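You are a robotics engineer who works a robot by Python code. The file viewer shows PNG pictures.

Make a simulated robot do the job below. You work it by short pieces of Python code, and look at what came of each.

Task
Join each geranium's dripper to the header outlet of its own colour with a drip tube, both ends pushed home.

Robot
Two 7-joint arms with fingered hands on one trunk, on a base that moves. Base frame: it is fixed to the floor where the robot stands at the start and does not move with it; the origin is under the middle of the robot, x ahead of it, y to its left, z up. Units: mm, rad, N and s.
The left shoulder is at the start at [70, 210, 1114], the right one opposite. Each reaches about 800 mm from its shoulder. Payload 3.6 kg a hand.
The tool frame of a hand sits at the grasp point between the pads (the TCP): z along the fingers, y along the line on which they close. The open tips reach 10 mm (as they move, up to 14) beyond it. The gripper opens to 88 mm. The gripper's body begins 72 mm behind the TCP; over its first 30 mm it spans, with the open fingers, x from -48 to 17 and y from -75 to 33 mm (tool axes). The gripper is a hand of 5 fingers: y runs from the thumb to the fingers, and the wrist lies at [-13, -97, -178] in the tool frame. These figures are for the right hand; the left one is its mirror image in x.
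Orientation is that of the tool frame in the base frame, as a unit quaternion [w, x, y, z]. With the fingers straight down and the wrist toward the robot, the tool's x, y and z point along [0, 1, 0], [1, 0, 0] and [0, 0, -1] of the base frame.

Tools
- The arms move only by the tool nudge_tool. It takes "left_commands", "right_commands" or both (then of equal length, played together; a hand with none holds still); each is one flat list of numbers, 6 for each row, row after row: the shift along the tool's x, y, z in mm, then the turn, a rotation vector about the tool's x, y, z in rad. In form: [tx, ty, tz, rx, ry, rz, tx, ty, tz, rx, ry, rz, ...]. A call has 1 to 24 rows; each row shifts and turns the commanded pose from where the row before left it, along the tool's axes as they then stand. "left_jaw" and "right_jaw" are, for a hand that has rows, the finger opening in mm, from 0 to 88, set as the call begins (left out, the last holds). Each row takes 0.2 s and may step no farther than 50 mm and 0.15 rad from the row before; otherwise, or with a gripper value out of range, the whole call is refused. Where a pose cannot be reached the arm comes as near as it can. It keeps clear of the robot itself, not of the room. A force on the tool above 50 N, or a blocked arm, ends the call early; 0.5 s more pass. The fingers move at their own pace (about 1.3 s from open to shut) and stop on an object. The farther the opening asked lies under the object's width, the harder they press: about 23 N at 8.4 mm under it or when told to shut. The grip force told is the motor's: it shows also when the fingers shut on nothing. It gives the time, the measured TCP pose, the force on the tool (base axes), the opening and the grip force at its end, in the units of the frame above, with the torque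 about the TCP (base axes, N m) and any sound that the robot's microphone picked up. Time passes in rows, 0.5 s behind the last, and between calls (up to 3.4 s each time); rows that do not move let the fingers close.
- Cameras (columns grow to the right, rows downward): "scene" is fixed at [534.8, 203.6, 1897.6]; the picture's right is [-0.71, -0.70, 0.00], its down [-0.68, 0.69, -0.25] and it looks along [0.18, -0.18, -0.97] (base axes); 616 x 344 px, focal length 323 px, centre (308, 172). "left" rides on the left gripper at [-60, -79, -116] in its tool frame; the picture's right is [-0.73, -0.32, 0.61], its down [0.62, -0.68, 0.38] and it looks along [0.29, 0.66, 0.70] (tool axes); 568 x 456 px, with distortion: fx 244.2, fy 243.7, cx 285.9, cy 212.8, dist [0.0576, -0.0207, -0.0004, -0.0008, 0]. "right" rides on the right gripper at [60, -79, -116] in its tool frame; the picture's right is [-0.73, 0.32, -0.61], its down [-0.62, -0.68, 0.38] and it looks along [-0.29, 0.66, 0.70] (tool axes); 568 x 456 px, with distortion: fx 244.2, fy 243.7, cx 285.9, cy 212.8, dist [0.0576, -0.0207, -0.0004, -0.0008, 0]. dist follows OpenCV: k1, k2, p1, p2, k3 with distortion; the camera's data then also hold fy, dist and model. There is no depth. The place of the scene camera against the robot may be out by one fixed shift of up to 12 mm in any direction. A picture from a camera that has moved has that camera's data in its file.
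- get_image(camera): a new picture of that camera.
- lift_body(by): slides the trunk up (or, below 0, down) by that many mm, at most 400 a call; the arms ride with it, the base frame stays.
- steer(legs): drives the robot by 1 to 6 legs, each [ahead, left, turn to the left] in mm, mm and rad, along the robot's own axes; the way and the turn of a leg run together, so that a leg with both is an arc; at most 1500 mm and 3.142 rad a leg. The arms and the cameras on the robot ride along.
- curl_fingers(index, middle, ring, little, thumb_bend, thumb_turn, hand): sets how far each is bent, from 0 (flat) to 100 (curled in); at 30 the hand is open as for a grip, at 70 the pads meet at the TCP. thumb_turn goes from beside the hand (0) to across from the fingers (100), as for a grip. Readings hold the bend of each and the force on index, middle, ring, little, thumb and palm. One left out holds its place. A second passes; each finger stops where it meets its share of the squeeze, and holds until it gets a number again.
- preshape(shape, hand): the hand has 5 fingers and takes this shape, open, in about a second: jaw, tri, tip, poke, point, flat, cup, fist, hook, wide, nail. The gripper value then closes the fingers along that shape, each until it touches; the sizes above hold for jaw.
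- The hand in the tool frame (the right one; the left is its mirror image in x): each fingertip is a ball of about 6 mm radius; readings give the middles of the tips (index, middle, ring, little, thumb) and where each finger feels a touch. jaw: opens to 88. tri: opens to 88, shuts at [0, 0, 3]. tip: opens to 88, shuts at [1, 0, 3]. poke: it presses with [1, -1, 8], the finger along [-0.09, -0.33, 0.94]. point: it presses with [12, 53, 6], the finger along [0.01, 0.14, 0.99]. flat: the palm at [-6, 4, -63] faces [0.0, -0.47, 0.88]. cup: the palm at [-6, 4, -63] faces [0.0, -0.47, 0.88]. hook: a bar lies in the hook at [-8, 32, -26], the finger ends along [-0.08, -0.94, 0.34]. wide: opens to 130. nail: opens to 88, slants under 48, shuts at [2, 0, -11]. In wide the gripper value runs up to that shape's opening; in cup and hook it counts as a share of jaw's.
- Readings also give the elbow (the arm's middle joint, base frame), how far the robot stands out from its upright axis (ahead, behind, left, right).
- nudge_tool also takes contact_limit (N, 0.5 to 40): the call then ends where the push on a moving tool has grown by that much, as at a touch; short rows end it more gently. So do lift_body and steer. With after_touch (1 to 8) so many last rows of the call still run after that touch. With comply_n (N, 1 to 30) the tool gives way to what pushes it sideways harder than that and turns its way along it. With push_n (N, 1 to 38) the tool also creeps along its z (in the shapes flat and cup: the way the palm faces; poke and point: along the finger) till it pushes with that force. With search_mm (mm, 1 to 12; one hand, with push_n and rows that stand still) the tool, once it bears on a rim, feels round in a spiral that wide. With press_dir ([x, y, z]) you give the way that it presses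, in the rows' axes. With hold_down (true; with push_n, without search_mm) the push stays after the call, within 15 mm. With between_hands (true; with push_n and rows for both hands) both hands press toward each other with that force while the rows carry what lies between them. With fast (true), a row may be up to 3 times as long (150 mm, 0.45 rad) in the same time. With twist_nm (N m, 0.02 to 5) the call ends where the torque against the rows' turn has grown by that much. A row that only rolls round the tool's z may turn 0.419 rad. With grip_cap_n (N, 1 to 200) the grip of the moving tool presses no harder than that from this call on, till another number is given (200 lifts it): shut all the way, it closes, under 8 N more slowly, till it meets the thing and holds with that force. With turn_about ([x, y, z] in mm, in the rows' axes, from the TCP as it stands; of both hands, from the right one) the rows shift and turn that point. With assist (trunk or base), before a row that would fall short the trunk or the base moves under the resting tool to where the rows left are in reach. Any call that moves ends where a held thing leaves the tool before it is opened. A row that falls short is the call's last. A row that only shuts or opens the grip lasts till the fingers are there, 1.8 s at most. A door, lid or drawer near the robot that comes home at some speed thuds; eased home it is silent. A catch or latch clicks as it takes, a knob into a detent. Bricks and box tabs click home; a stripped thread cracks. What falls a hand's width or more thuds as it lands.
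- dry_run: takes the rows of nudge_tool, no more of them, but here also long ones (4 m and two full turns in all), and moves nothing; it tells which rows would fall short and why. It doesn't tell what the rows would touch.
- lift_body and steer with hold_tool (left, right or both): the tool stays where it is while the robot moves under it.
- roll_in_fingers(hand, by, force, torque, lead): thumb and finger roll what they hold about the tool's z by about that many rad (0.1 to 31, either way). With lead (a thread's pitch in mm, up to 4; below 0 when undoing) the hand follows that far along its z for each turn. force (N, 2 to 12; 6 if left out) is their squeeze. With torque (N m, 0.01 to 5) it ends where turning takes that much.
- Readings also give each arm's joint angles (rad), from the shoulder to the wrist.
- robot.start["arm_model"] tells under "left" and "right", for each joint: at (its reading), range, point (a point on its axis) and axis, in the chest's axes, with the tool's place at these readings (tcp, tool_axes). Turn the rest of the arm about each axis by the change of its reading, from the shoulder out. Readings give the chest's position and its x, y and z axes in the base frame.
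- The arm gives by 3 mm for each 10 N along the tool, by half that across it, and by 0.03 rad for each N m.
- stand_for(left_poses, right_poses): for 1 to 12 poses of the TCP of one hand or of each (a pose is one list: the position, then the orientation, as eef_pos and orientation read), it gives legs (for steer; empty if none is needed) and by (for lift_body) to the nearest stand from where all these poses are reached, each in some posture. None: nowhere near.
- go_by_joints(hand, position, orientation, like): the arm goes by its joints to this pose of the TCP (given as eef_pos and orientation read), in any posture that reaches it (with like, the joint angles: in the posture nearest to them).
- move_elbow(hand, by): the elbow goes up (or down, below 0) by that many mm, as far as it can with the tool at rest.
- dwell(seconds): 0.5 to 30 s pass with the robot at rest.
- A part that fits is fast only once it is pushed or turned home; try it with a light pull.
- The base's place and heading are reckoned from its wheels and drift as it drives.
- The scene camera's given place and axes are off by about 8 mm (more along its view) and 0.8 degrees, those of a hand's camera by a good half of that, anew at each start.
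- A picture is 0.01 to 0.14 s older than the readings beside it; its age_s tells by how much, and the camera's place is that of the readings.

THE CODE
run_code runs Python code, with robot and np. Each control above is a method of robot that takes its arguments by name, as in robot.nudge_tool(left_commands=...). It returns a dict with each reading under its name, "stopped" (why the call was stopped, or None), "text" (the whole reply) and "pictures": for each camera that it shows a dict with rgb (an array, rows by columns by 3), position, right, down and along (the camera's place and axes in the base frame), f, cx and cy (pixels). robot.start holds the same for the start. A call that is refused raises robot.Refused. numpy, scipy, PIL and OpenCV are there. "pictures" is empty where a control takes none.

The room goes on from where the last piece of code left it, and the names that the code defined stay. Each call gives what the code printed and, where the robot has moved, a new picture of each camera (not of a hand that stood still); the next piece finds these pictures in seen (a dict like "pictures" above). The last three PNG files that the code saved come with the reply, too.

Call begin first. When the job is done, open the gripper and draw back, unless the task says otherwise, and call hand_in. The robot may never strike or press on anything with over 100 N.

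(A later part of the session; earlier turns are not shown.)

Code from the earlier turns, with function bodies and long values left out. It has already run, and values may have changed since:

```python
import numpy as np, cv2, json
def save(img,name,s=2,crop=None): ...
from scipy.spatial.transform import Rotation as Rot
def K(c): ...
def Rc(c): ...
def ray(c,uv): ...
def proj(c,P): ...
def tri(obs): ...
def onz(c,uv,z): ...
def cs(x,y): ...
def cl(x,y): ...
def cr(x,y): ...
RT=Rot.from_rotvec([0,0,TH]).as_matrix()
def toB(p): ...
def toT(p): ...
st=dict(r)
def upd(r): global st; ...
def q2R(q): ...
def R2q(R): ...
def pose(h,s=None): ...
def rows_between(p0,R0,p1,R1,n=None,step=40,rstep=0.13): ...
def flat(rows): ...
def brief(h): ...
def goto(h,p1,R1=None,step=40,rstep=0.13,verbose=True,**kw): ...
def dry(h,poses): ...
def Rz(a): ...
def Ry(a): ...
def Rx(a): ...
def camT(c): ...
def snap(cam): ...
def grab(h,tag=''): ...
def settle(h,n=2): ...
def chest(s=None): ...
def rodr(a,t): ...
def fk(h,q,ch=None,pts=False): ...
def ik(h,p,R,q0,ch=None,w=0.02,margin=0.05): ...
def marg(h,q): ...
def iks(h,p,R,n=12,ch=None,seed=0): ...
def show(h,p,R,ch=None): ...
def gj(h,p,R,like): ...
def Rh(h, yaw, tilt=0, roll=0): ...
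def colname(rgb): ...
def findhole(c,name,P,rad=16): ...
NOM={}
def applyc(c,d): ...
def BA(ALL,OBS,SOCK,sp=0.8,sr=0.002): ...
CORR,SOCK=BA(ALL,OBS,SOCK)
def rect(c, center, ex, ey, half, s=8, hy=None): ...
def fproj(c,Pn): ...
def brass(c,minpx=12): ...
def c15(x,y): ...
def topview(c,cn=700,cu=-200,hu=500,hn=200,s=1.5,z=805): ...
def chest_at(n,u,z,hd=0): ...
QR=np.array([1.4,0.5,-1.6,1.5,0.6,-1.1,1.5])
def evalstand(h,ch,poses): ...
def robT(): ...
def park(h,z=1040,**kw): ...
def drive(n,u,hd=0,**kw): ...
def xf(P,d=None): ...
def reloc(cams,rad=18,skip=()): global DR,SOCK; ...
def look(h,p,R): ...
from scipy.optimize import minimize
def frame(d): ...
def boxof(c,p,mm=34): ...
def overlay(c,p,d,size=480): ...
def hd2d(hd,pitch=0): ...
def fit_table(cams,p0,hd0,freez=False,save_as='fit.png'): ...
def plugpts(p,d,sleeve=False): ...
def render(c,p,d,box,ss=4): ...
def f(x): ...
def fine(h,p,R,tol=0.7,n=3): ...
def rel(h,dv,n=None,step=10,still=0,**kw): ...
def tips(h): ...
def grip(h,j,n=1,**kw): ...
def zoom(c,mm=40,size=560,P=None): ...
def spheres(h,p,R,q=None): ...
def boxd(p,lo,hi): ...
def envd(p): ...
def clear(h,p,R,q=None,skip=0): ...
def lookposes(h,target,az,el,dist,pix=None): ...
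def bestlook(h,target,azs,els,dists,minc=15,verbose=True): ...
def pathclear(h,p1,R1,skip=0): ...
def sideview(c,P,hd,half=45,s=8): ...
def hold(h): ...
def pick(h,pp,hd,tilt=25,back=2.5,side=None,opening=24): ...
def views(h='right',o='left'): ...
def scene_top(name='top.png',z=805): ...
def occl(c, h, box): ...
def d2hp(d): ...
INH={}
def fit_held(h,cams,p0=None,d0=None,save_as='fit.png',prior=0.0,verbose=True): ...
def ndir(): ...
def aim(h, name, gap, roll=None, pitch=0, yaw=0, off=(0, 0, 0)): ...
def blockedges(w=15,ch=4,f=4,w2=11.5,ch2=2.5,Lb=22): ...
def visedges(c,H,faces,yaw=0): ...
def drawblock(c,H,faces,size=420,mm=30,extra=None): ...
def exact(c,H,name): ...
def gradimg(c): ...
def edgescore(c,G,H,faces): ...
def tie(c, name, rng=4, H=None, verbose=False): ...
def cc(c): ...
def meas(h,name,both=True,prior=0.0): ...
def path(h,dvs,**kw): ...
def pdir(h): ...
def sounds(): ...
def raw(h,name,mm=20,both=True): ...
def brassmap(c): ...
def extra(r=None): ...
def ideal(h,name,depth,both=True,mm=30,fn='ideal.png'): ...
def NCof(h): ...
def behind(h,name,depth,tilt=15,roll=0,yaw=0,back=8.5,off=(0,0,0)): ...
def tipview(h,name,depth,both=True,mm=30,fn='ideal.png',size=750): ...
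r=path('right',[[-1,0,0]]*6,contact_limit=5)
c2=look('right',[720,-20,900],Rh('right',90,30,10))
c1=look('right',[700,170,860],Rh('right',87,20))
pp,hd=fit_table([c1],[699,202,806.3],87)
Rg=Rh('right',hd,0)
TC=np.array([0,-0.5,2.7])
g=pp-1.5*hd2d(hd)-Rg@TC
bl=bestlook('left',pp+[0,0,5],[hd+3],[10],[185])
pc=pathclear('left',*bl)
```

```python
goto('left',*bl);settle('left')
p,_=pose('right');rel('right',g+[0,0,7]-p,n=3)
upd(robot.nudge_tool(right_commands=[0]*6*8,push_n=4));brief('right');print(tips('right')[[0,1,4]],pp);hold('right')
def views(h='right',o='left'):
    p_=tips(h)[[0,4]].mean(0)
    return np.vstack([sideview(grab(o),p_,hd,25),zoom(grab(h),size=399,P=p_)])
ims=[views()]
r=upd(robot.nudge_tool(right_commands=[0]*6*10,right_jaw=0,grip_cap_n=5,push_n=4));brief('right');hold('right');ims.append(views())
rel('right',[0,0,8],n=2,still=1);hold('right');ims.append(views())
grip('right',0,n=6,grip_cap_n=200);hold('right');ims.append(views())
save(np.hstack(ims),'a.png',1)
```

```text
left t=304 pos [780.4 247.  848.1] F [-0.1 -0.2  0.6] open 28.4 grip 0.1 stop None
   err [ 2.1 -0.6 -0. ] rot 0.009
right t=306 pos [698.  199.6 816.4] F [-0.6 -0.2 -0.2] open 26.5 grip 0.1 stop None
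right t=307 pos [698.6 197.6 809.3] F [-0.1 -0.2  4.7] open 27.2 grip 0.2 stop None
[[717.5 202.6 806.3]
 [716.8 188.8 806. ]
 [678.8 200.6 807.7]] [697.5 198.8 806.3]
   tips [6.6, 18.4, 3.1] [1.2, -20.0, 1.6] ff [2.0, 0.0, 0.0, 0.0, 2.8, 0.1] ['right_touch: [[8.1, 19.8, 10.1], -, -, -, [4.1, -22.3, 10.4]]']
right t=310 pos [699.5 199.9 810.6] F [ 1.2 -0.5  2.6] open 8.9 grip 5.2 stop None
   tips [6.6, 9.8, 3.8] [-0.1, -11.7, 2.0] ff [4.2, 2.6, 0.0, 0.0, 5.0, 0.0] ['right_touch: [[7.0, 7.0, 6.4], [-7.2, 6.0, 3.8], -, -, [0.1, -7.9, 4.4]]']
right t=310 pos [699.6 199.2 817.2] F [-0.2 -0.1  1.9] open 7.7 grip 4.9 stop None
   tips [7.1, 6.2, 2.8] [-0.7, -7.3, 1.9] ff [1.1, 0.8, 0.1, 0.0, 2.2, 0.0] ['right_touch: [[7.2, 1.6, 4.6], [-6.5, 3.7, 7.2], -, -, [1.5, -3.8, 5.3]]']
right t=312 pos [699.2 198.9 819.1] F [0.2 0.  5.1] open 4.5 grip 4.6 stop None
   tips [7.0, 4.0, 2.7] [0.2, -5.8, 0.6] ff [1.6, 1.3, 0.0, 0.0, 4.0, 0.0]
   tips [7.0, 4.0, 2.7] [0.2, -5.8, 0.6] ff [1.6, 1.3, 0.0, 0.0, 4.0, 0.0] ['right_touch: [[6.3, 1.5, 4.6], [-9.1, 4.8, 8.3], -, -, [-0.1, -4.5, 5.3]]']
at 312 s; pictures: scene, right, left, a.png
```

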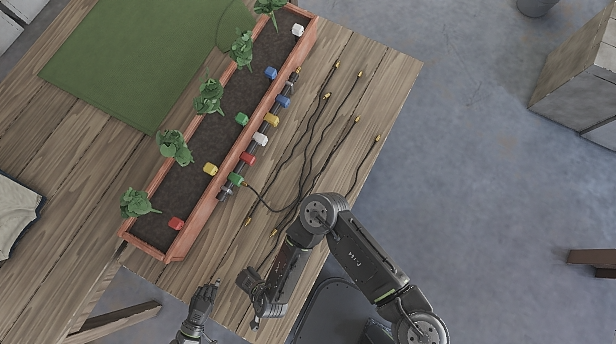

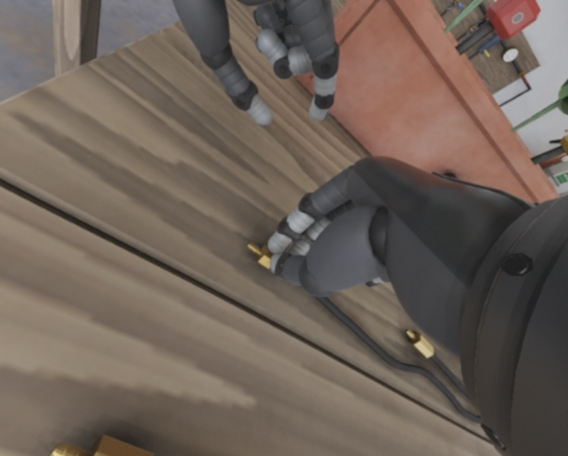

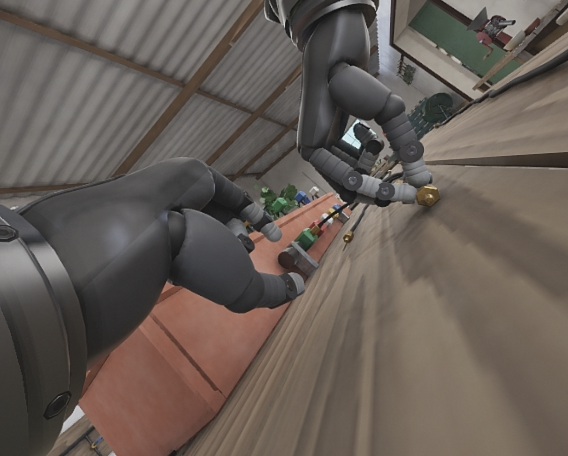

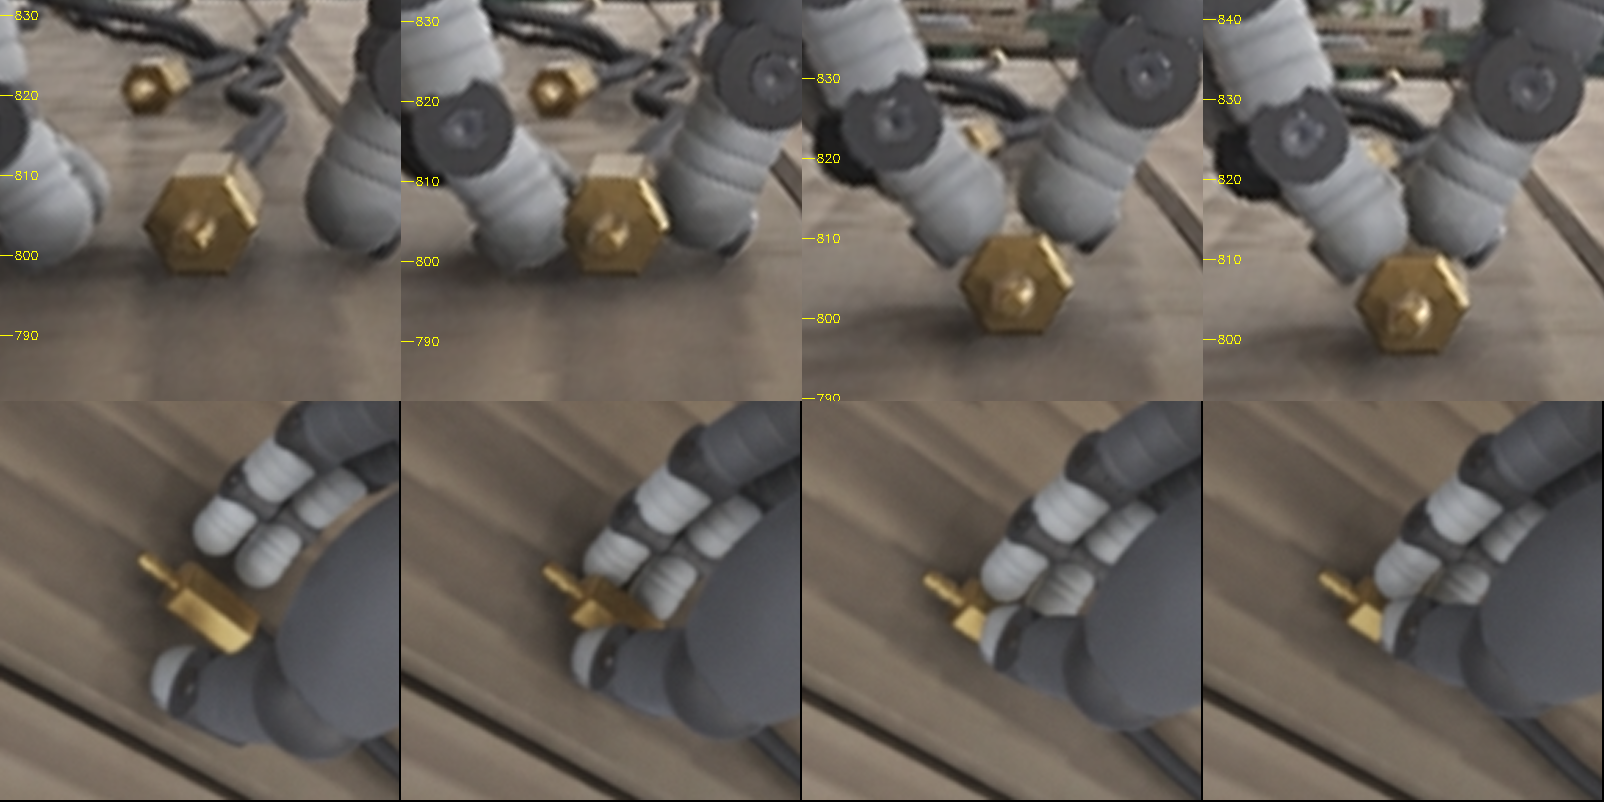

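```python
rel('right',[0,0,25],step=15)
goto('left',[740,400,930],step=30);park('left')
goto('right',[708,80,835],Rh('right',90,0))
fine('right',np.array([708,80,818]),Rh('right',90,0))
rel('right',[0,0,-12],n=8,contact_limit=2.5)
rel('right',[0,0,1],n=1)
rel('right',[-50,0,0],step=8,contact_limit=6)
rel('right',[5,0,40],step=15)
upd(robot.preshape(shape='nail',hand='right'));grip('right',24,grip_cap_n=200)
c2=look('right',[730,-10,880],Rh('right',85,25,5))
save(topview(cc(c2),700,50,150,120,4),'b.png',1)
```

```text
right t=313 pos [698.5 198.9 828.4] F [ 0.5 -0.7  1. ] open 0.1 grip 16.8 stop stopped in row 2 (right hand): the held thing left the tool; the commanded pose is now the measured one
left t=315 pos [740.  399.1 929.2] F [-0.2 -0.6  0.5] open 28.4 grip 0.1 stop None
   err [ 0.  -0.9 -0.8] rot 0.003
left t=319 pos [ 726.7  510.9 1039.2] F [ 0.2  0.8 -0.4] open 28.4 grip 0.2 stop None
   err [-1.7  0.2 -0.8] rot 0.003
right t=320 pos [705.9  79.9 833.9] F [ 0.5 -1.  -0.5] open 0.1 grip 23.2 stop None
   err [-2.1 -0.1 -1.1] rot 0.005
right t=324 pos [707.8  79.3 809.1] F [-0.   0.3  0.2] open 0.1 grip 22.8 stop stopped in row 8 (right hand): the force on the tool changed by as much as was asked; the commanded pose now lies on the row's line, as far along as the tool got
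right t=324 pos [708.6  79.1 809.7] F [-0.5 -0.3  0.7] open 0.1 grip 22.8 stop None
right t=327 pos [660.2  78.7 811. ] F [1.6 0.6 2.4] open 0.1 grip 23.5 stop None
right t=328 pos [663.7  79.5 848.5] F [-0.2 -0.3  0. ] open 0.1 grip 22.8 stop None
right t=332 pos [663.7  79.6 848.4] F [-2.   0.4  0.4] open 24.1 grip 0.1 stop None
   tips [2.6, 17.6, -10.5] [1.0, -19.3, -11.3] ff [0.1, 0.0, 0.1, 0.0, 0.1, 0.0]
at 334 s; pictures: scene, right, left, b.png
```

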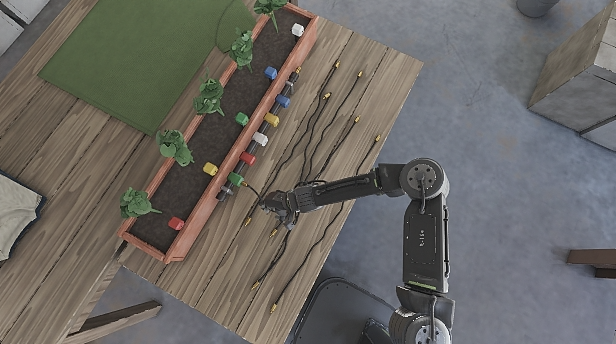

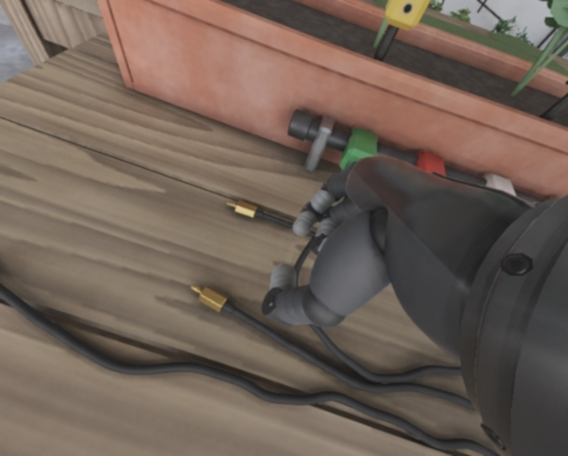

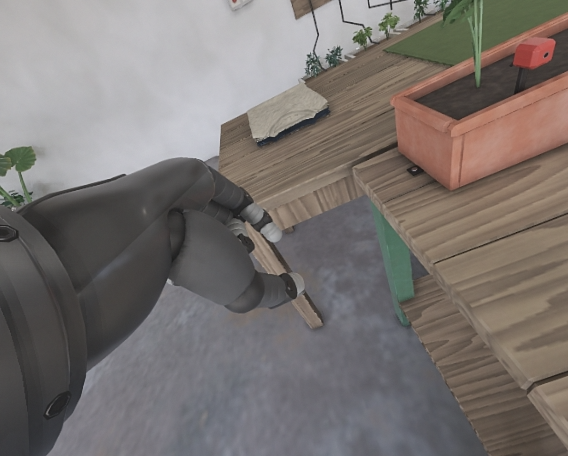

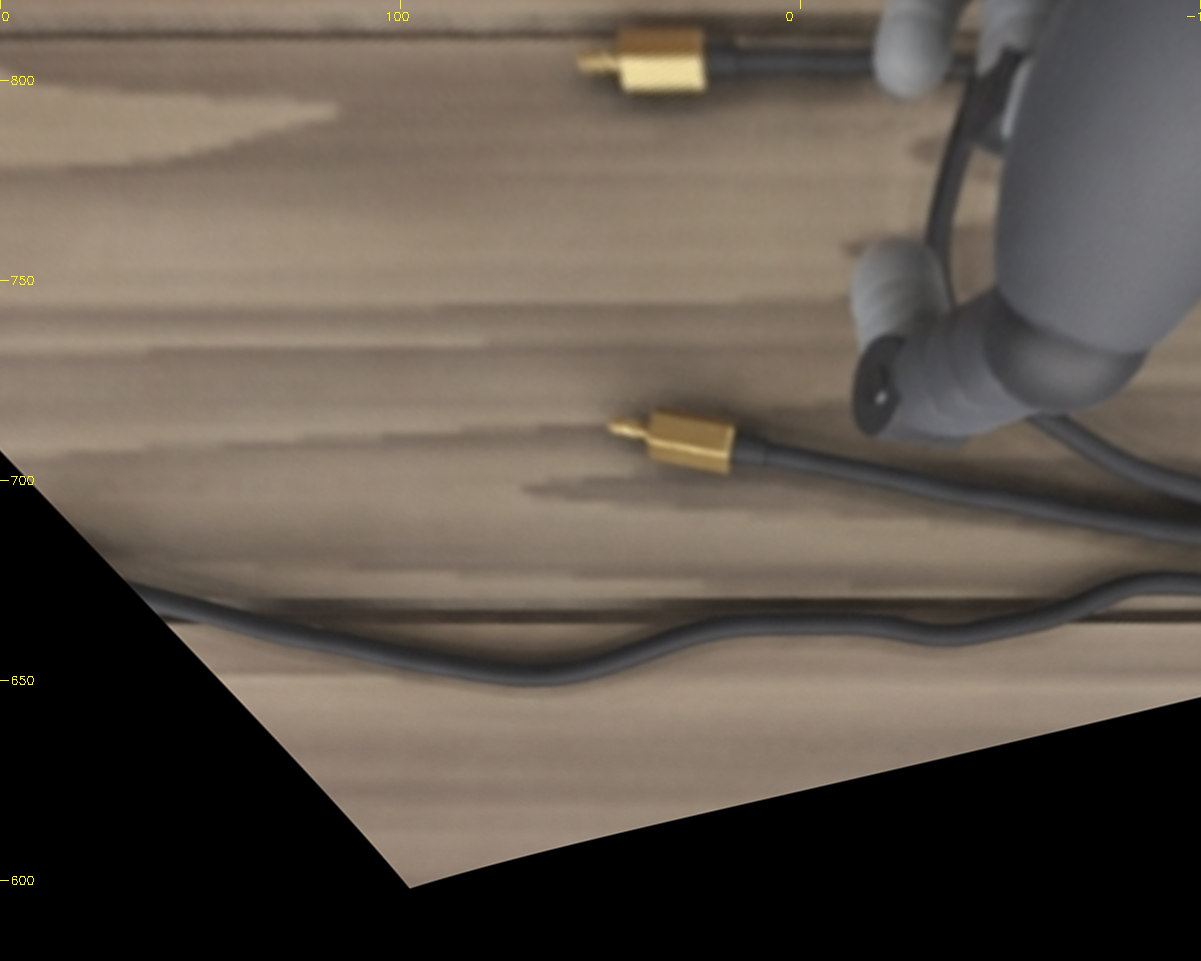

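```python
import contextlib
@contextlib.contextmanager
def fake(n,u,z,hd=0,**hands):
    global st
    old=st;st=dict(st);cp,cR=np.array([n,u,z],float)+Rz(hd)@[3,0,0],Rz(hd)
    st['chest position']=toB(cp);st['chest axes']=(RT@cR).T
    for h in ['left','right']:
        s=1 if h=='left' else -1
        p,R=hands.get(h,(np.array([n,u,z-150])+cR@[490,s*230,0],cR@Rh(h,85,20,-10)))
        q,e,er,_=ik(h,np.array(p,float),R,QR)
        st[h+'_eef_pos']=toB(p);st[h+'_orientation']=R2q(RT@R);st[h+'_joint angles']=q;st[h+'_ok']=round(marg(h,q),2) if e<1.5 and er<0.01 else None
    try: yield
    finally: st=old
def inspose(h,name,lean,roll=0,yaw=0,depth=10):
    R=Rh(h,yaw,lean,roll);return SOCK[name]+[depth-23,0,0]-R@NCof(h),R
for u in [200,140,80]:
    print(u,evalstand('right',chest_at(240,u,1190),[([710,27,800],Rh('right',83,0)),([710,27,800],Rh('right',83,28)),inspose('right','hwhite',8,0,5),inspose('right','hwhite',20,0,5)]))
    with fake(240,u,1190,right=inspose('right','hwhite',12,0,5)):
        bestlook('left',SOCK['hwhite']-[12,0,0],[108,116],[5,12],[210,260],minc=22)
```

```text
200  0.22  0.55  0.20  0.23
140  0.17  0.54  0.17  0.17
80  0.16  0.45  0.14  0.14
at 334 s; pictures: none, as the robot has not moved
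```

```python
def bestlook(h,target,azs,els,dists,minc=15,verbose=True,maxang=2.6,nik=60,mino=None):
    cand=[];q0=np.array(st[h+'_joint angles']);p0,R0=pose(h);mino=minc if mino is None else mino
    oh='left' if h=='right' else 'right';B=spheres(oh,*pose(oh),np.array(st[oh+'_joint angles']))
    Bp=np.array([b for b,_ in B]);Br=np.array([r for _,r in B]);cp,cR=chest();sh=cp+cR@[67,210 if h=='left' else -210,0]
    PX=[(430,190),(370,90),(400,310),(300,80),(350,150)]
    for az in azs:
      for el in els:
        for dist in dists:
          for pix in PX:
            px=pix if h=='left' else (572-pix[0],pix[1])
            for p,R in lookposes(h,target,az,el,dist,px):
                ang=np.arccos(np.clip((np.trace(R0.T@R)-1)/2,-1,1))
                if ang>maxang: continue
                A=spheres(h,p,R);w=A[4][0]
                if np.linalg.norm(w-sh)>590 or (R@[0,.6,.8])@(w-sh)/np.linalg.norm(w-sh)<0.0: continue
                co=min((np.linalg.norm(Bp-a,axis=1)-Br-r).min() for a,r in A)
                if co<mino: continue
                ce=min(envd(a)-r for a,r in A)
                if ce<minc: continue
                cand.append((min(ce,40)/200+min(co,60)/300-ang*0.1-dist/1000,p,R,(az,el,dist,px)))
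    cand.sort(key=lambda b:-b[0]);best=[]
    for sc,p,R,info in cand[:nik]:
        q,e,er,_=ik(h,p,R,q0)
        if e>2 or er>0.02: continue
        cl_=clear(h,p,R,q)
        if cl_[0]<minc or cl_[1]<mino: continue
        best.append((sc+min(marg(h,q),0.3),p,R,q,cl_,info))
    best.sort(key=lambda b:-b[0])
    if verbose:
        print('   cands',len(cand),len(best))
        for b in best[:2]: print('   %.2f'%b[0],b[1],np.round(b[3],2).tolist(),np.round(b[4]),b[5])
    return best[0][1:3] if best else None
for u in [200,140,80]:
    print(u)
    with fake(240,u,1190,right=inspose('right','hwhite',12,0,5)):
        bestlook('left',SOCK['hwhite']-[12,0,0],[108,118],[6,14],[220,270],minc=18)
```

```text
200
   cands 4 2
   -0.08 [ 743.8 -118.8  885.7] [0.86, -0.27, -1.28, 0.75, 1.92, -0.48, 2.13] [28. 48.] (108, 14, 270, (430, 190))
   -0.11 [ 728.8 -142.8  892.6] [0.71, -0.33, -1.14, 0.89, 1.22, -0.36, 2.75] [37. 48.] (118, 14, 270, (430, 190))
140
   cands 9 8
   0.09 [ 743.8 -118.8  885.7] [0.83, -0.04, -1.29, 1.06, 1.81, -0.48, 2.3] [28. 48.] (108, 14, 270, (430, 190))
   0.03 [ 710.9 -140.5  896. ] [0.55, -0.18, -0.98, 0.96, 2.04, -0.49, 1.16] [18. 62.] (118, 14, 270, (370, 90))
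80
   cands 10 10
   0.12 [ 728.8 -142.8  892.6] [0.41, -0.07, -0.8, 1.4, 1.01, -0.7, 2.69] [37. 48.] (118, 14, 270, (430, 190))
   0.10 [ 710.9 -140.5  896. ] [0.48, -0.01, -0.93, 1.18, 1.93, -0.54, 1.3] [18. 62.] (118, 14, 270, (370, 90))
at 334 s; pictures: none, as the robot has not moved
```

```python
park('right');drive(240,120)
cams=[look('right',[770,-200,930],Rh('right',60,35,0)),look('right',[770,-110,930],Rh('right',30,40,0))]
reloc(cams,skip=['hgreen'])
c1=look('right',[712,0,850],Rh('right',83,20))
pp,hd=fit_table([c1],[710,29,806.3],83)
```

```text
right t=336 pos [ 728.5   55.2 1039.2] F [-0.6 -0.3 -0.4] open 24.6 grip 0.1 stop None
   err [-0.8  4.4 -0.8] rot 0.002
robot [241.837, 131.944, -0.004] None
reloc [ 1.  -5.4 -0.1] yaw deg 0.04 [(0, 'hred'), (0, 'hwhite'), (0, 'dyellow'), (0, 'dgreen'), (0, 'dblue'), (1, 'hred'), (1, 'hwhite'), (1, 'dyellow'), (1, 'dgreen')] max px 0.12
plug [709.   29.3 806.3] heading 78.7 cost 7.7
at 344 s; pictures: scene, right, left, fit.png
```

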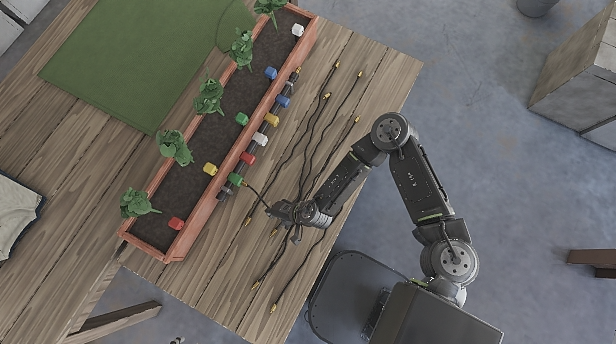

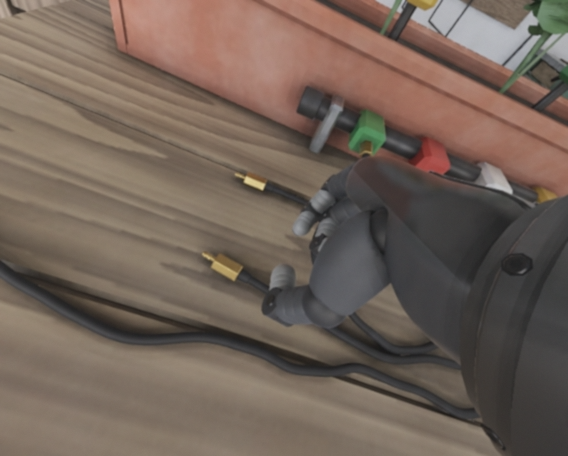

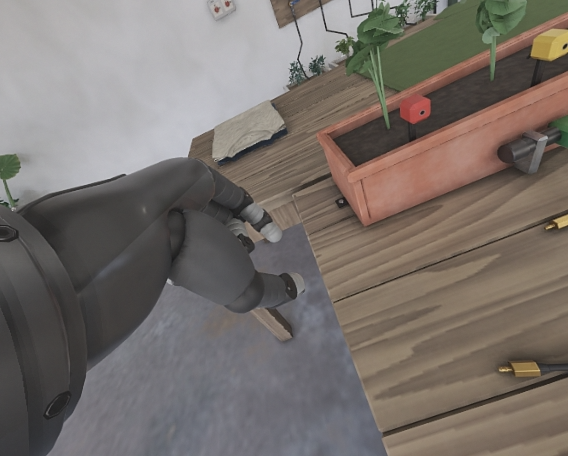

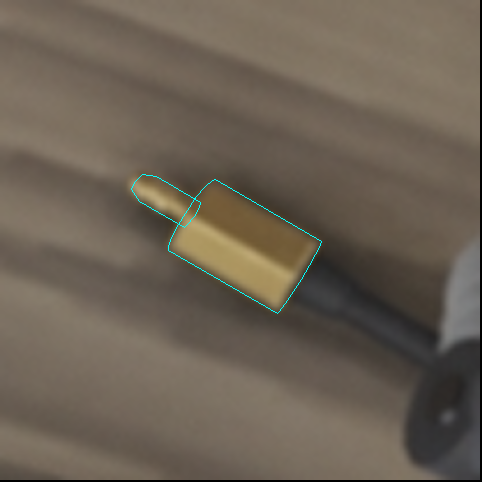

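```python
def pick(h,pp,hd,tilt=0,back=3.0):
    s=1 if h=='right' else -1
    NC=np.array([2.5*s,-1,-11.2])
    Rg=Rh(h,hd*s,tilt);g=pp-back*hd2d(hd)-Rg@NC
    goto(h,g+[0,0,28],Rg,verbose=False);fine(h,g+[0,0,10],Rg)
    dn=[float(v) for v in Rg.T@[0,0,-1]]
    upd(robot.nudge_tool(**{h+'_commands':[0]*6*9},push_n=3.5,press_dir=dn));brief(h);print(tips(h)[[0,4]],pp);hold(h)
    ca=grab(h)
    upd(robot.nudge_tool(**{h+'_commands':[0]*6*10,h+'_jaw':0},grip_cap_n=5,push_n=3.5,press_dir=dn));brief(h);hold(h)
    cb=grab(h)
    return [zoom(c,32,400,tips(h)[[0,4]].mean(0)) for c in [ca,cb]]
def zt(h): return zoom(grab(h),32,400,tips(h)[[0,4]].mean(0))
def lean(h,deg,n=6):
    s=1 if h=='right' else -1
    r=upd(robot.nudge_tool(**{h+'_commands':flat([[0,0,0,0,s*np.radians(deg)/n,0]]*n)},turn_about=[float(v) for v in NCof(h)]));brief(h);return r
# sign check of the lean
print(np.allclose(Rh('right',30,0)@Ry(20),Rh('right',30,20),atol=1e-6),np.allclose(Rh('left',30,0)@Ry(-20),Rh('left',30,20),atol=1e-6))
ims=pick('right',pp,hd)
rel('right',[0,0,5],n=1,still=1);hold('right');ims.append(zt('right'))
save(np.hstack(ims),'a.png',1)
```

```text
True True
right t=350 pos [709.   22.9 795. ] F [ 0.8 -0.4  2. ] open 24.7 grip 0.0 stop None
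[[727.   21.5 806.4]
 [690.2  27.6 806.2]] [709.   29.3 806.3]
   tips [2.2, 18.0, -11.3] [1.0, -19.3, -11.3] ff [1.7, 0.1, 0.1, 0.1, 0.5, 0.0] ['right_touch: [[4.6, 15.0, -4.1], -, -, -, [-0.4, -17.3, -5.1]]']
right t=353 pos [708.4  22.7 793.8] F [-0.7  0.3  2.4] open 9.9 grip 4.7 stop None
   tips [2.3, 8.9, -10.7] [2.2, -12.8, -12.2] ff [5.3, 0.0, 0.0, 0.0, 5.3, 0.0] ['right_touch: [[2.9, 6.4, -9.9], -, -, -, [2.3, -8.6, -9.6]]']
right t=353 pos [708.5  22.2 799.1] F [-0.4 -0.5 -0.1] open 9.4 grip 5.6 stop None
   tips [2.3, 8.9, -10.7] [2.2, -12.8, -12.2] ff [3.0, 0.0, 0.0, 0.0, 2.8, 0.1] ['right_touch: [[3.2, 4.7, -11.4], -, -, -, [2.1, -8.4, -10.0]]']
at 353 s; pictures: scene, right, a.png
```

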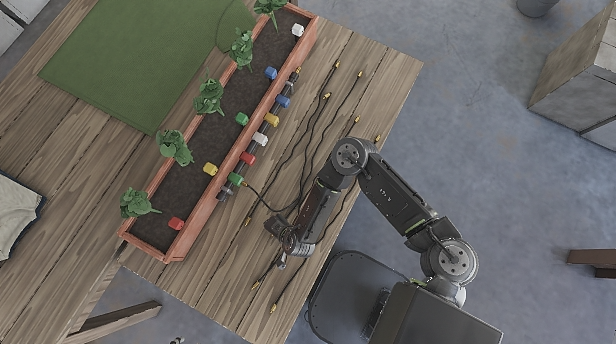

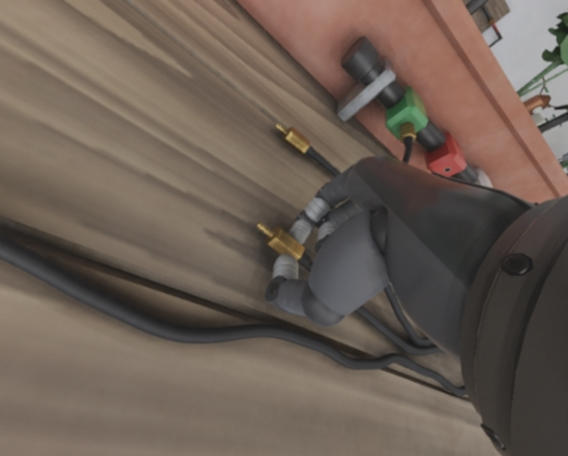

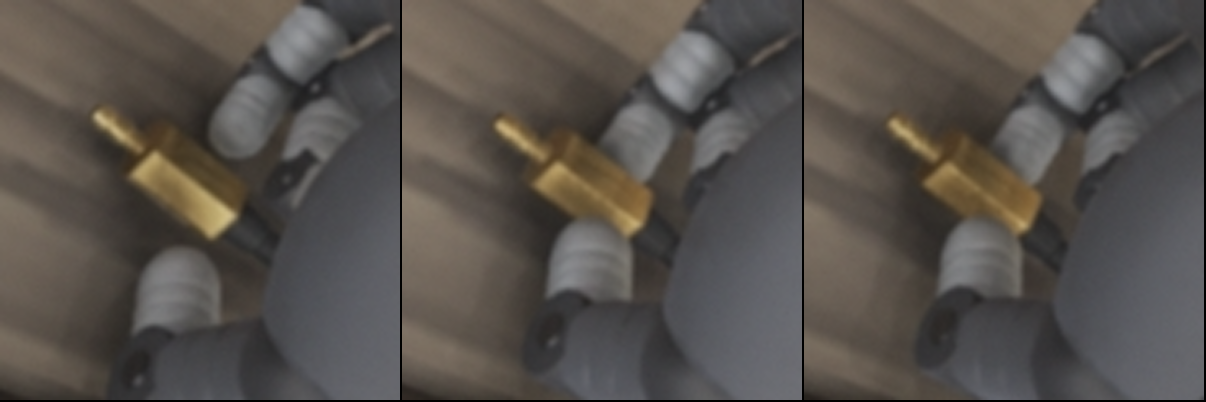

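```python
def press(h,push,cap,n=8,rows=None):
    dn=[float(v) for v in pose(h)[1].T@[0,0,-1]]
    upd(robot.nudge_tool(**{h+'_commands':rows or [0]*6*n,h+'_jaw':0},grip_cap_n=cap,push_n=push,press_dir=dn));brief(h);hold(h)
press('right',6,5,10);ims=[zt('right')]
press('right',5,12,5);ims.append(zt('right'))
press('right',2,5,5);ims.append(zt('right'))
rel('right',[0,0,5],n=2,still=1);hold('right');ims.append(zt('right'))
save(np.hstack(ims),'a.png',1)
```

```text
right t=355 pos [708.8  22.8 794.9] F [-1.7 -1.2  6.4] open 10.2 grip 5.2 stop None
   tips [2.3, 8.9, -10.7] [2.1, -11.4, -11.0] ff [5.6, 0.0, 0.0, 0.0, 5.4, 0.0] ['right_touch: [[4.3, 7.6, -9.3], -, -, -, [2.3, -8.4, -10.6]]']
right t=357 pos [709.   22.8 795. ] F [-0.7 -1.6  5.6] open 8.0 grip 11.3 stop None
   tips [5.0, 8.1, -11.7] [1.4, -10.4, -10.9] ff [10.4, 0.0, 0.0, 0.0, 12.5, 0.0] ['right_touch: [[4.9, 5.0, -11.2], -, -, -, [2.0, -7.6, -11.2]]']
right t=358 pos [708.5  22.9 794.5] F [-0.1 -1.8  2.8] open 7.9 grip 4.9 stop None
   tips [4.7, 7.7, -11.3] [3.7, -11.8, -11.7] ff [4.8, 0.0, 0.1, 0.1, 5.0, 0.0] ['right_touch: [[4.3, 5.1, -10.7], -, -, -, [3.5, -8.1, -10.6]]']
right t=359 pos [709.3  22.9 798.5] F [ 0.4 -0.3  0.1] open 7.5 grip 5.1 stop None
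   tips [4.7, 7.7, -11.3] [3.2, -13.1, -12.2] ff [4.1, 0.1, 0.1, 0.0, 4.2, 0.0] ['right_touch: [[4.4, 4.1, -11.2], -, -, -, [2.9, -7.9, -10.6]]']
at 359 s; pictures: scene, a.png
```

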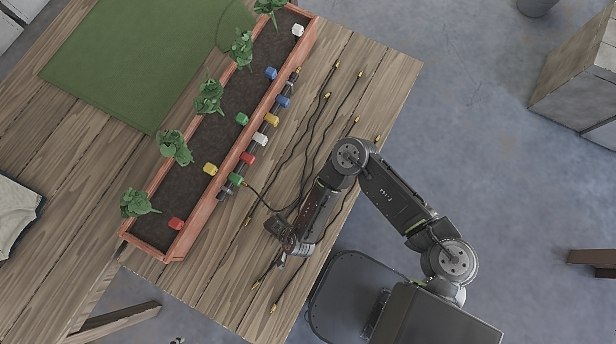

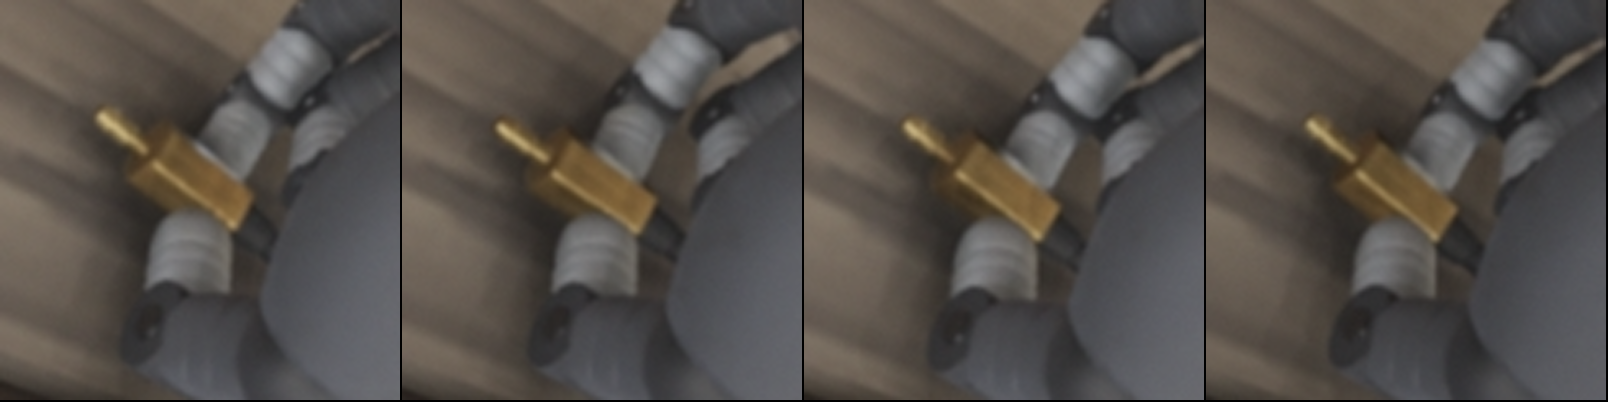

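```python
grip('right',0,n=2,grip_cap_n=4)
lean('right',28,8);settle('right',4);hold('right');ims=[zt('right')]
grip('right',0,n=4,grip_cap_n=10);ims.append(zt('right'))
grip('right',0,n=4,grip_cap_n=200);ims.append(zt('right'));hold('right')
save(np.hstack(ims),'a.png',1)
with fake(*robT()[:2],chest()[0][2],right=inspose('right','hwhite',12,12,3)):
    print(st['right_ok'])
    BLK=bestlook('left',SOCK['hwhite']-[12,0,0],[104,112,120],[6,12],[240,280,320],minc=22,mino=30)
```

```text
right t=359 pos [709.3  23.  798.6] F [-0.8  0.8 -0.3] open 7.4 grip 3.7 stop None
   tips [2.7, 7.9, -10.9] [3.3, -12.6, -11.3] ff [3.5, 0.0, 0.1, 0.1, 3.5, 0.0]
right t=362 pos [709.6  28.8 798.3] F [ 0.1  0.2 -0.4] open 7.3 grip 3.7 stop None
   tips [3.0, 8.2, -9.8] [3.3, -12.6, -11.3] ff [3.0, 0.0, 0.0, 0.0, 3.1, 0.1] ['right_touch: [[3.4, 4.3, -10.9], -, -, -, [3.5, -8.5, -11.2]]']
right t=363 pos [709.4  29.  798.4] F [ 0.1  0.4 -0.3] open 7.2 grip 10.1 stop None
   tips [3.3, 8.3, -11.2] [2.9, -12.0, -12.4] ff [8.5, 0.0, 0.0, 0.0, 8.5, 0.0]
right t=364 pos [709.3  28.9 798.4] F [-0.2  0.2 -0.6] open 6.2 grip 23.6 stop None
   tips [3.3, 6.7, -10.7] [3.2, -11.4, -12.3] ff [20.3, 0.1, 0.1, 0.0, 20.4, 0.0]
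   tips [3.3, 6.7, -10.7] [3.2, -11.4, -12.3] ff [20.3, 0.1, 0.1, 0.0, 20.4, 0.0] ['right_touch: [[3.2, 5.4, -10.7], -, -, -, [3.5, -6.4, -11.1]]']
0.24
   cands 117 60
   0.24 [837.1 -31.4 935.5] [0.79, 0.15, -1.14, 1.3, -0.4, -0.01, 0.73] [41. 64.] (120, 12, 320, (430, 190))
   0.23 [818.  -55.  936.1] [0.89, 0.07, -1.3, 0.95, 0.33, 0.56, 0.69] [38. 60.] (120, 12, 320, (400, 310))
at 364 s; pictures: scene, right, a.png
```

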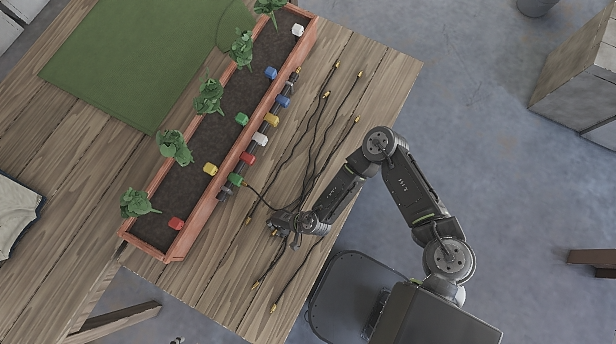

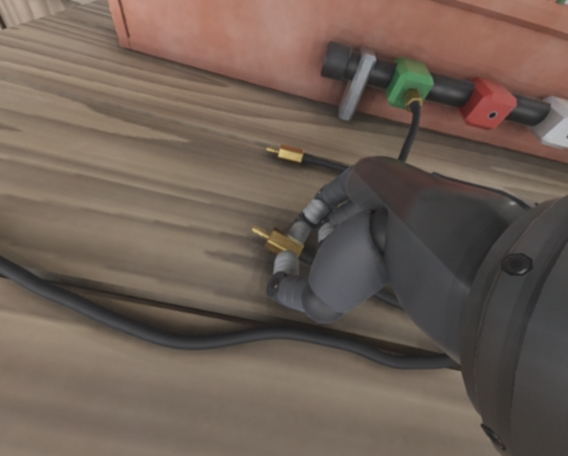

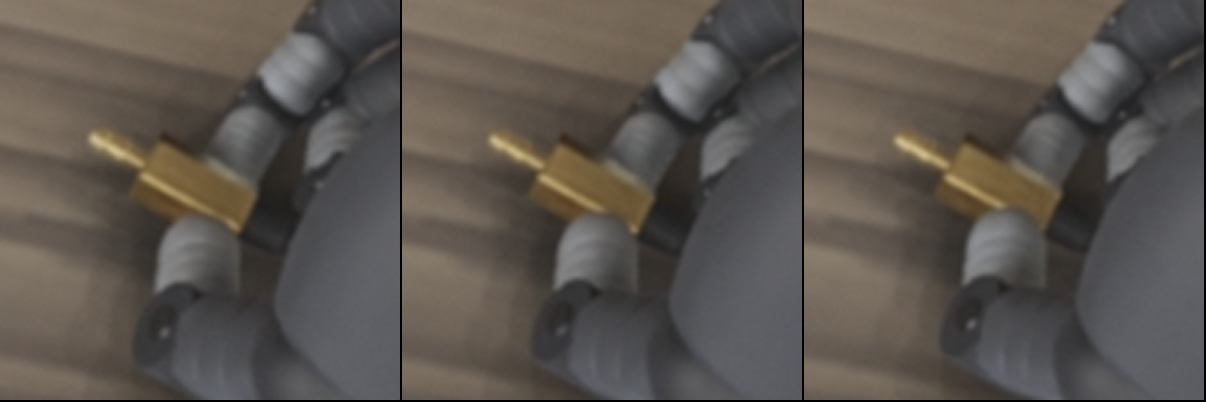

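```python
with fake(*robT()[:2],chest()[0][2],right=inspose('right','hwhite',12,12,3)):
    BLK=bestlook('left',SOCK['hwhite']-[12,0,0],[100,105,110],[6,12,18],[240,280,320],minc=20,mino=28)
print(BLK)
```

```text
cands 145 59
   0.20 [ 733.6 -100.1  914.5] [0.7, -0.07, -0.97, 0.95, 2.04, -0.8, 1.35] [40. 71.] (105, 18, 280, (370, 90))
   0.20 [746.7 -91.2 922.5] [0.77, -0.1, -0.96, 0.81, 2.13, -0.93, 1.35] [48. 63.] (100, 18, 280, (370, 90))
(array([ 733.6, -100.1,  914.5]), array([[-1. ,  0.1, -0.1],
       [ 0.1, -0.5, -0.9],
       [-0.2, -0.9,  0.5]]))
at 364 s; pictures: none, as the robot has not moved
```

```python
stage=(BLK[0]+[0,330,40],BLK[1]);pc=pathclear('left',*stage);print(pc,dry('left',[stage])[:100]);assert min(pc[:2])>15
goto('left',*stage)
def multi(h,poses,step=18,rstep=0.09,**kw):
    p0,R0=pose(h);rows=[]
    for p1,R1 in poses:
        p1=np.array(p1,float);rows+=rows_between(p0,R0,p1,R1,step=step,rstep=rstep);p0,R0=p1,R1
    for i in range(0,len(rows),24):
        r=upd(robot.nudge_tool(**{h+'_commands':flat(rows[i:i+24])},**kw))
        if r['stopped']: break
    brief(h);return r
WP=[([715,15,860],Rh('right',72,28)),([780,-110,885],Rh('right',35,25,5)),([828,-218,846],Rh('right',3,18,12))]
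print(dry('right',WP)[:100])
multi('right',WP,step=20,rstep=0.1)
pc=pathclear('left',*BLK);print(pc);assert min(pc[:2])>15
goto('left',*BLK,step=45);hold('right')
INH.pop('right',None)
cr_,cl_=grab('right'),grab('left')
p,d=fit_held('right',[tie(cr_,'hwhite',verbose=True),tie(cl_,'hwhite',verbose=True)])
```

```text
[ 80.4 163.8  -0. ] every row is in reach
left fingertips at the last pose, as now bent (base frame): [[642.0, 419.0, 93
left t=368 pos [731.2 230.8 953.2] F [ 0.2 -0.4  0.2] open 28.4 grip 0.1 stop None
   err [-2.4  0.9 -1.3] rot 0.002
every row is in reach
right fingertips at the last pose, as now bent (base frame): [[858.0, 16.0, 85
right t=372 pos [ 829.9 -218.9  846.1] F [-0.3  0.3 -0.9] open 6.2 grip 23.0 stop None
[40.4 48.9 -0. ]
left t=376 pos [ 732.8 -100.5  914.1] F [-0.3 -0.1 -0.2] open 28.4 grip 0.2 stop None
   err [-0.7 -0.4 -0.4] rot 0.002
   tips [3.3, 6.7, -10.7] [3.2, -11.4, -12.3] ff [20.4, 0.1, 0.0, 0.0, 20.4, 0.1] ['right_touch: [[3.2, 4.5, -11.4], -, -, -, [2.9, -7.2, -11.4]]']
tie right [ 0.  -0.9] mm [-0.3  0.4 -0.2]
tie left [0.6 0.4] mm [-0.1  0.2 -0.7]
held t=376 [ 833.4 -221.4  857.1] heading -2.3 pitch 3.4 pin tip [ 853.3 -222.2  858.3] | in tool [ 7.5 -0.1 -9.3] lean 13.8 side 4.3 cost 227
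at 376 s; pictures: scene, right, left, fit.png
```

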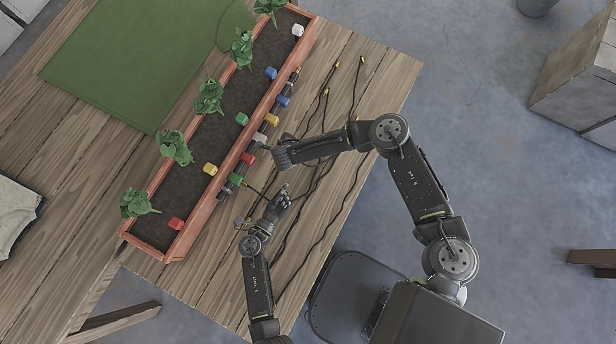

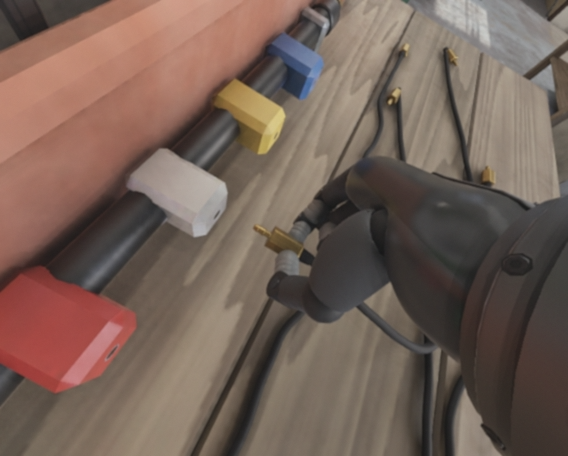

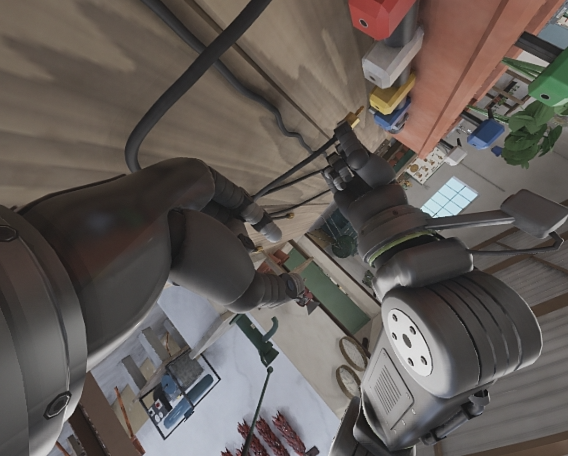

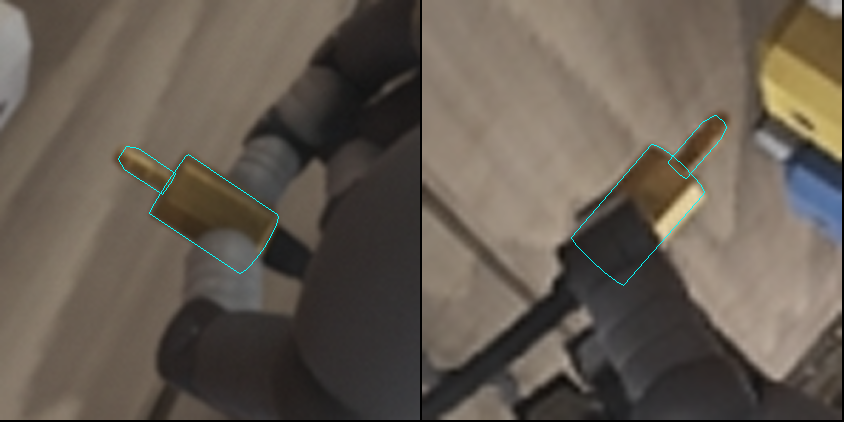

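```python
def blockmask(c,name,box,grow=1.5,Lb=55):
    x0,y0,x1,y1=box;m=np.zeros((y1-y0,x1-x0),np.uint8)
    F=np.concatenate(blockedges(16,5,5,11,0.01,Lb) if name[0]=='h' else blockedges(13.5,4.5,4.5,9,0.01,35))+SOCK[name]
    if (((F-c['position'])@Rc(c))[:,2]<20).any(): return m>0
    uv=fproj(c,F)
    if (uv==-100).any(): return m>0
    cv2.fillConvexPoly(m,cv2.convexHull(((uv-[x0,y0])*16).astype(np.int32)),1,cv2.LINE_8,4)
    return cv2.dilate(m,np.ones((3,3),np.uint8))>0
def fit_held(h,cams,p0=None,d0=None,save_as='fit.png',prior=0.0,verbose=True,pinch=6.0,name=None):
    cams=[cc(c) for c in cams];tp,tR=pose(h);s=1 if h=='right' else -1
    # pinch point, carried by the hand's own camera
    own=cams[0];cp,cR=NOM[h];Rcc=cR@Rot.from_rotvec(CORR[h][3:]).as_matrix();cpp=cp+cR@CORR[h][:3]
    Q=own['position']+Rc(own)@Rcc.T@(np.array([3.0*s,-2.0,-10.3])-cpp)
    if p0 is None:
        if h in INH: p0,d0=tp+tR@INH[h][0],tR@INH[h][1]
        else:
            d0=tR@np.array([s*np.cos(.25),0,np.sin(.25)]);p0=Q+4*d0
    d0,a,b=frame(d0)
    boxes=[boxof(c,p0,30) for c in cams];ms=[brassmap(c)[q[1]:q[3],q[0]:q[2]] for c,q in zip(cams,boxes)]
    ws=[np.where(occl(c,h,q),0.02,1.0)*~(blockmask(c,'hyellow',q)|blockmask(c,'dyellow',q)) for c,q in zip(cams,boxes)]
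    sc2=[(((p0-c['position'])@Rc(c))[2]/150)**1.0 for c in cams]
    def un(x):
        d=d0+0.07*(x[3]*a+x[4]*b);return p0+x[:3],d/np.linalg.norm(d)
    def clipped(c,p,d,q):
        return render(c,p,d,q)
    def f(x):
        p,d=un(x);v=Q-p;v=v-d*(v@d)
        return sum(k*(w*(clipped(c,p,d,q)-m)**2).sum() for c,q,m,w,k in zip(cams,boxes,ms,ws,sc2))+prior*(x@x)+pinch*0.3*(v@v)
    x=np.zeros(5)
    for sc in [2.5,1,0.5]: x=minimize(f,x,method='Nelder-Mead',options=dict(initial_simplex=np.r_[[x],x+np.eye(5)*sc],xatol=0.02,fatol=0.05)).x
    p,d=un(x);INH[h]=(tR.T@(p-tp),tR.T@d);dt=INH[h][1];v=Q-p
    if verbose: print('held t=%.0f'%st['time'],p,'heading %.1f pitch %.1f'%d2hp(d),'| lean %.1f side %.1f'%(np.degrees(np.arctan2(dt[2],s*dt[0])),np.degrees(np.arcsin(dt[1]))),'pinch at %.1f'%(v@d),'off',v-d*(v@d),'cost %.0f'%f(x))
    if save_as: save(np.hstack([overlay(c,p,d,420) for c in cams]),save_as,1)
    return p,d
p,R=aim('right','hwhite',5);goto('right',p,R,step=8,rstep=0.06)
e,d=meas('right','hwhite')
```

```text
right t=377 pos [ 847.8 -217.7  838.9] F [ 0.5  0.4 -0.8] open 6.4 grip 23.4 stop None
   err [-0.5  0.4  0.6] rot 0.003
held t=377 [ 851.7 -220.2  848.9] heading 2.4 pitch 0.7 | lean 13.6 side 2.0 pinch at -4.2 off [ 0.  -0.  -0.5] cost 43
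   tip-hole [-6.7  0.5  0.1]
at 377 s; pictures: scene, right, meas.png
```

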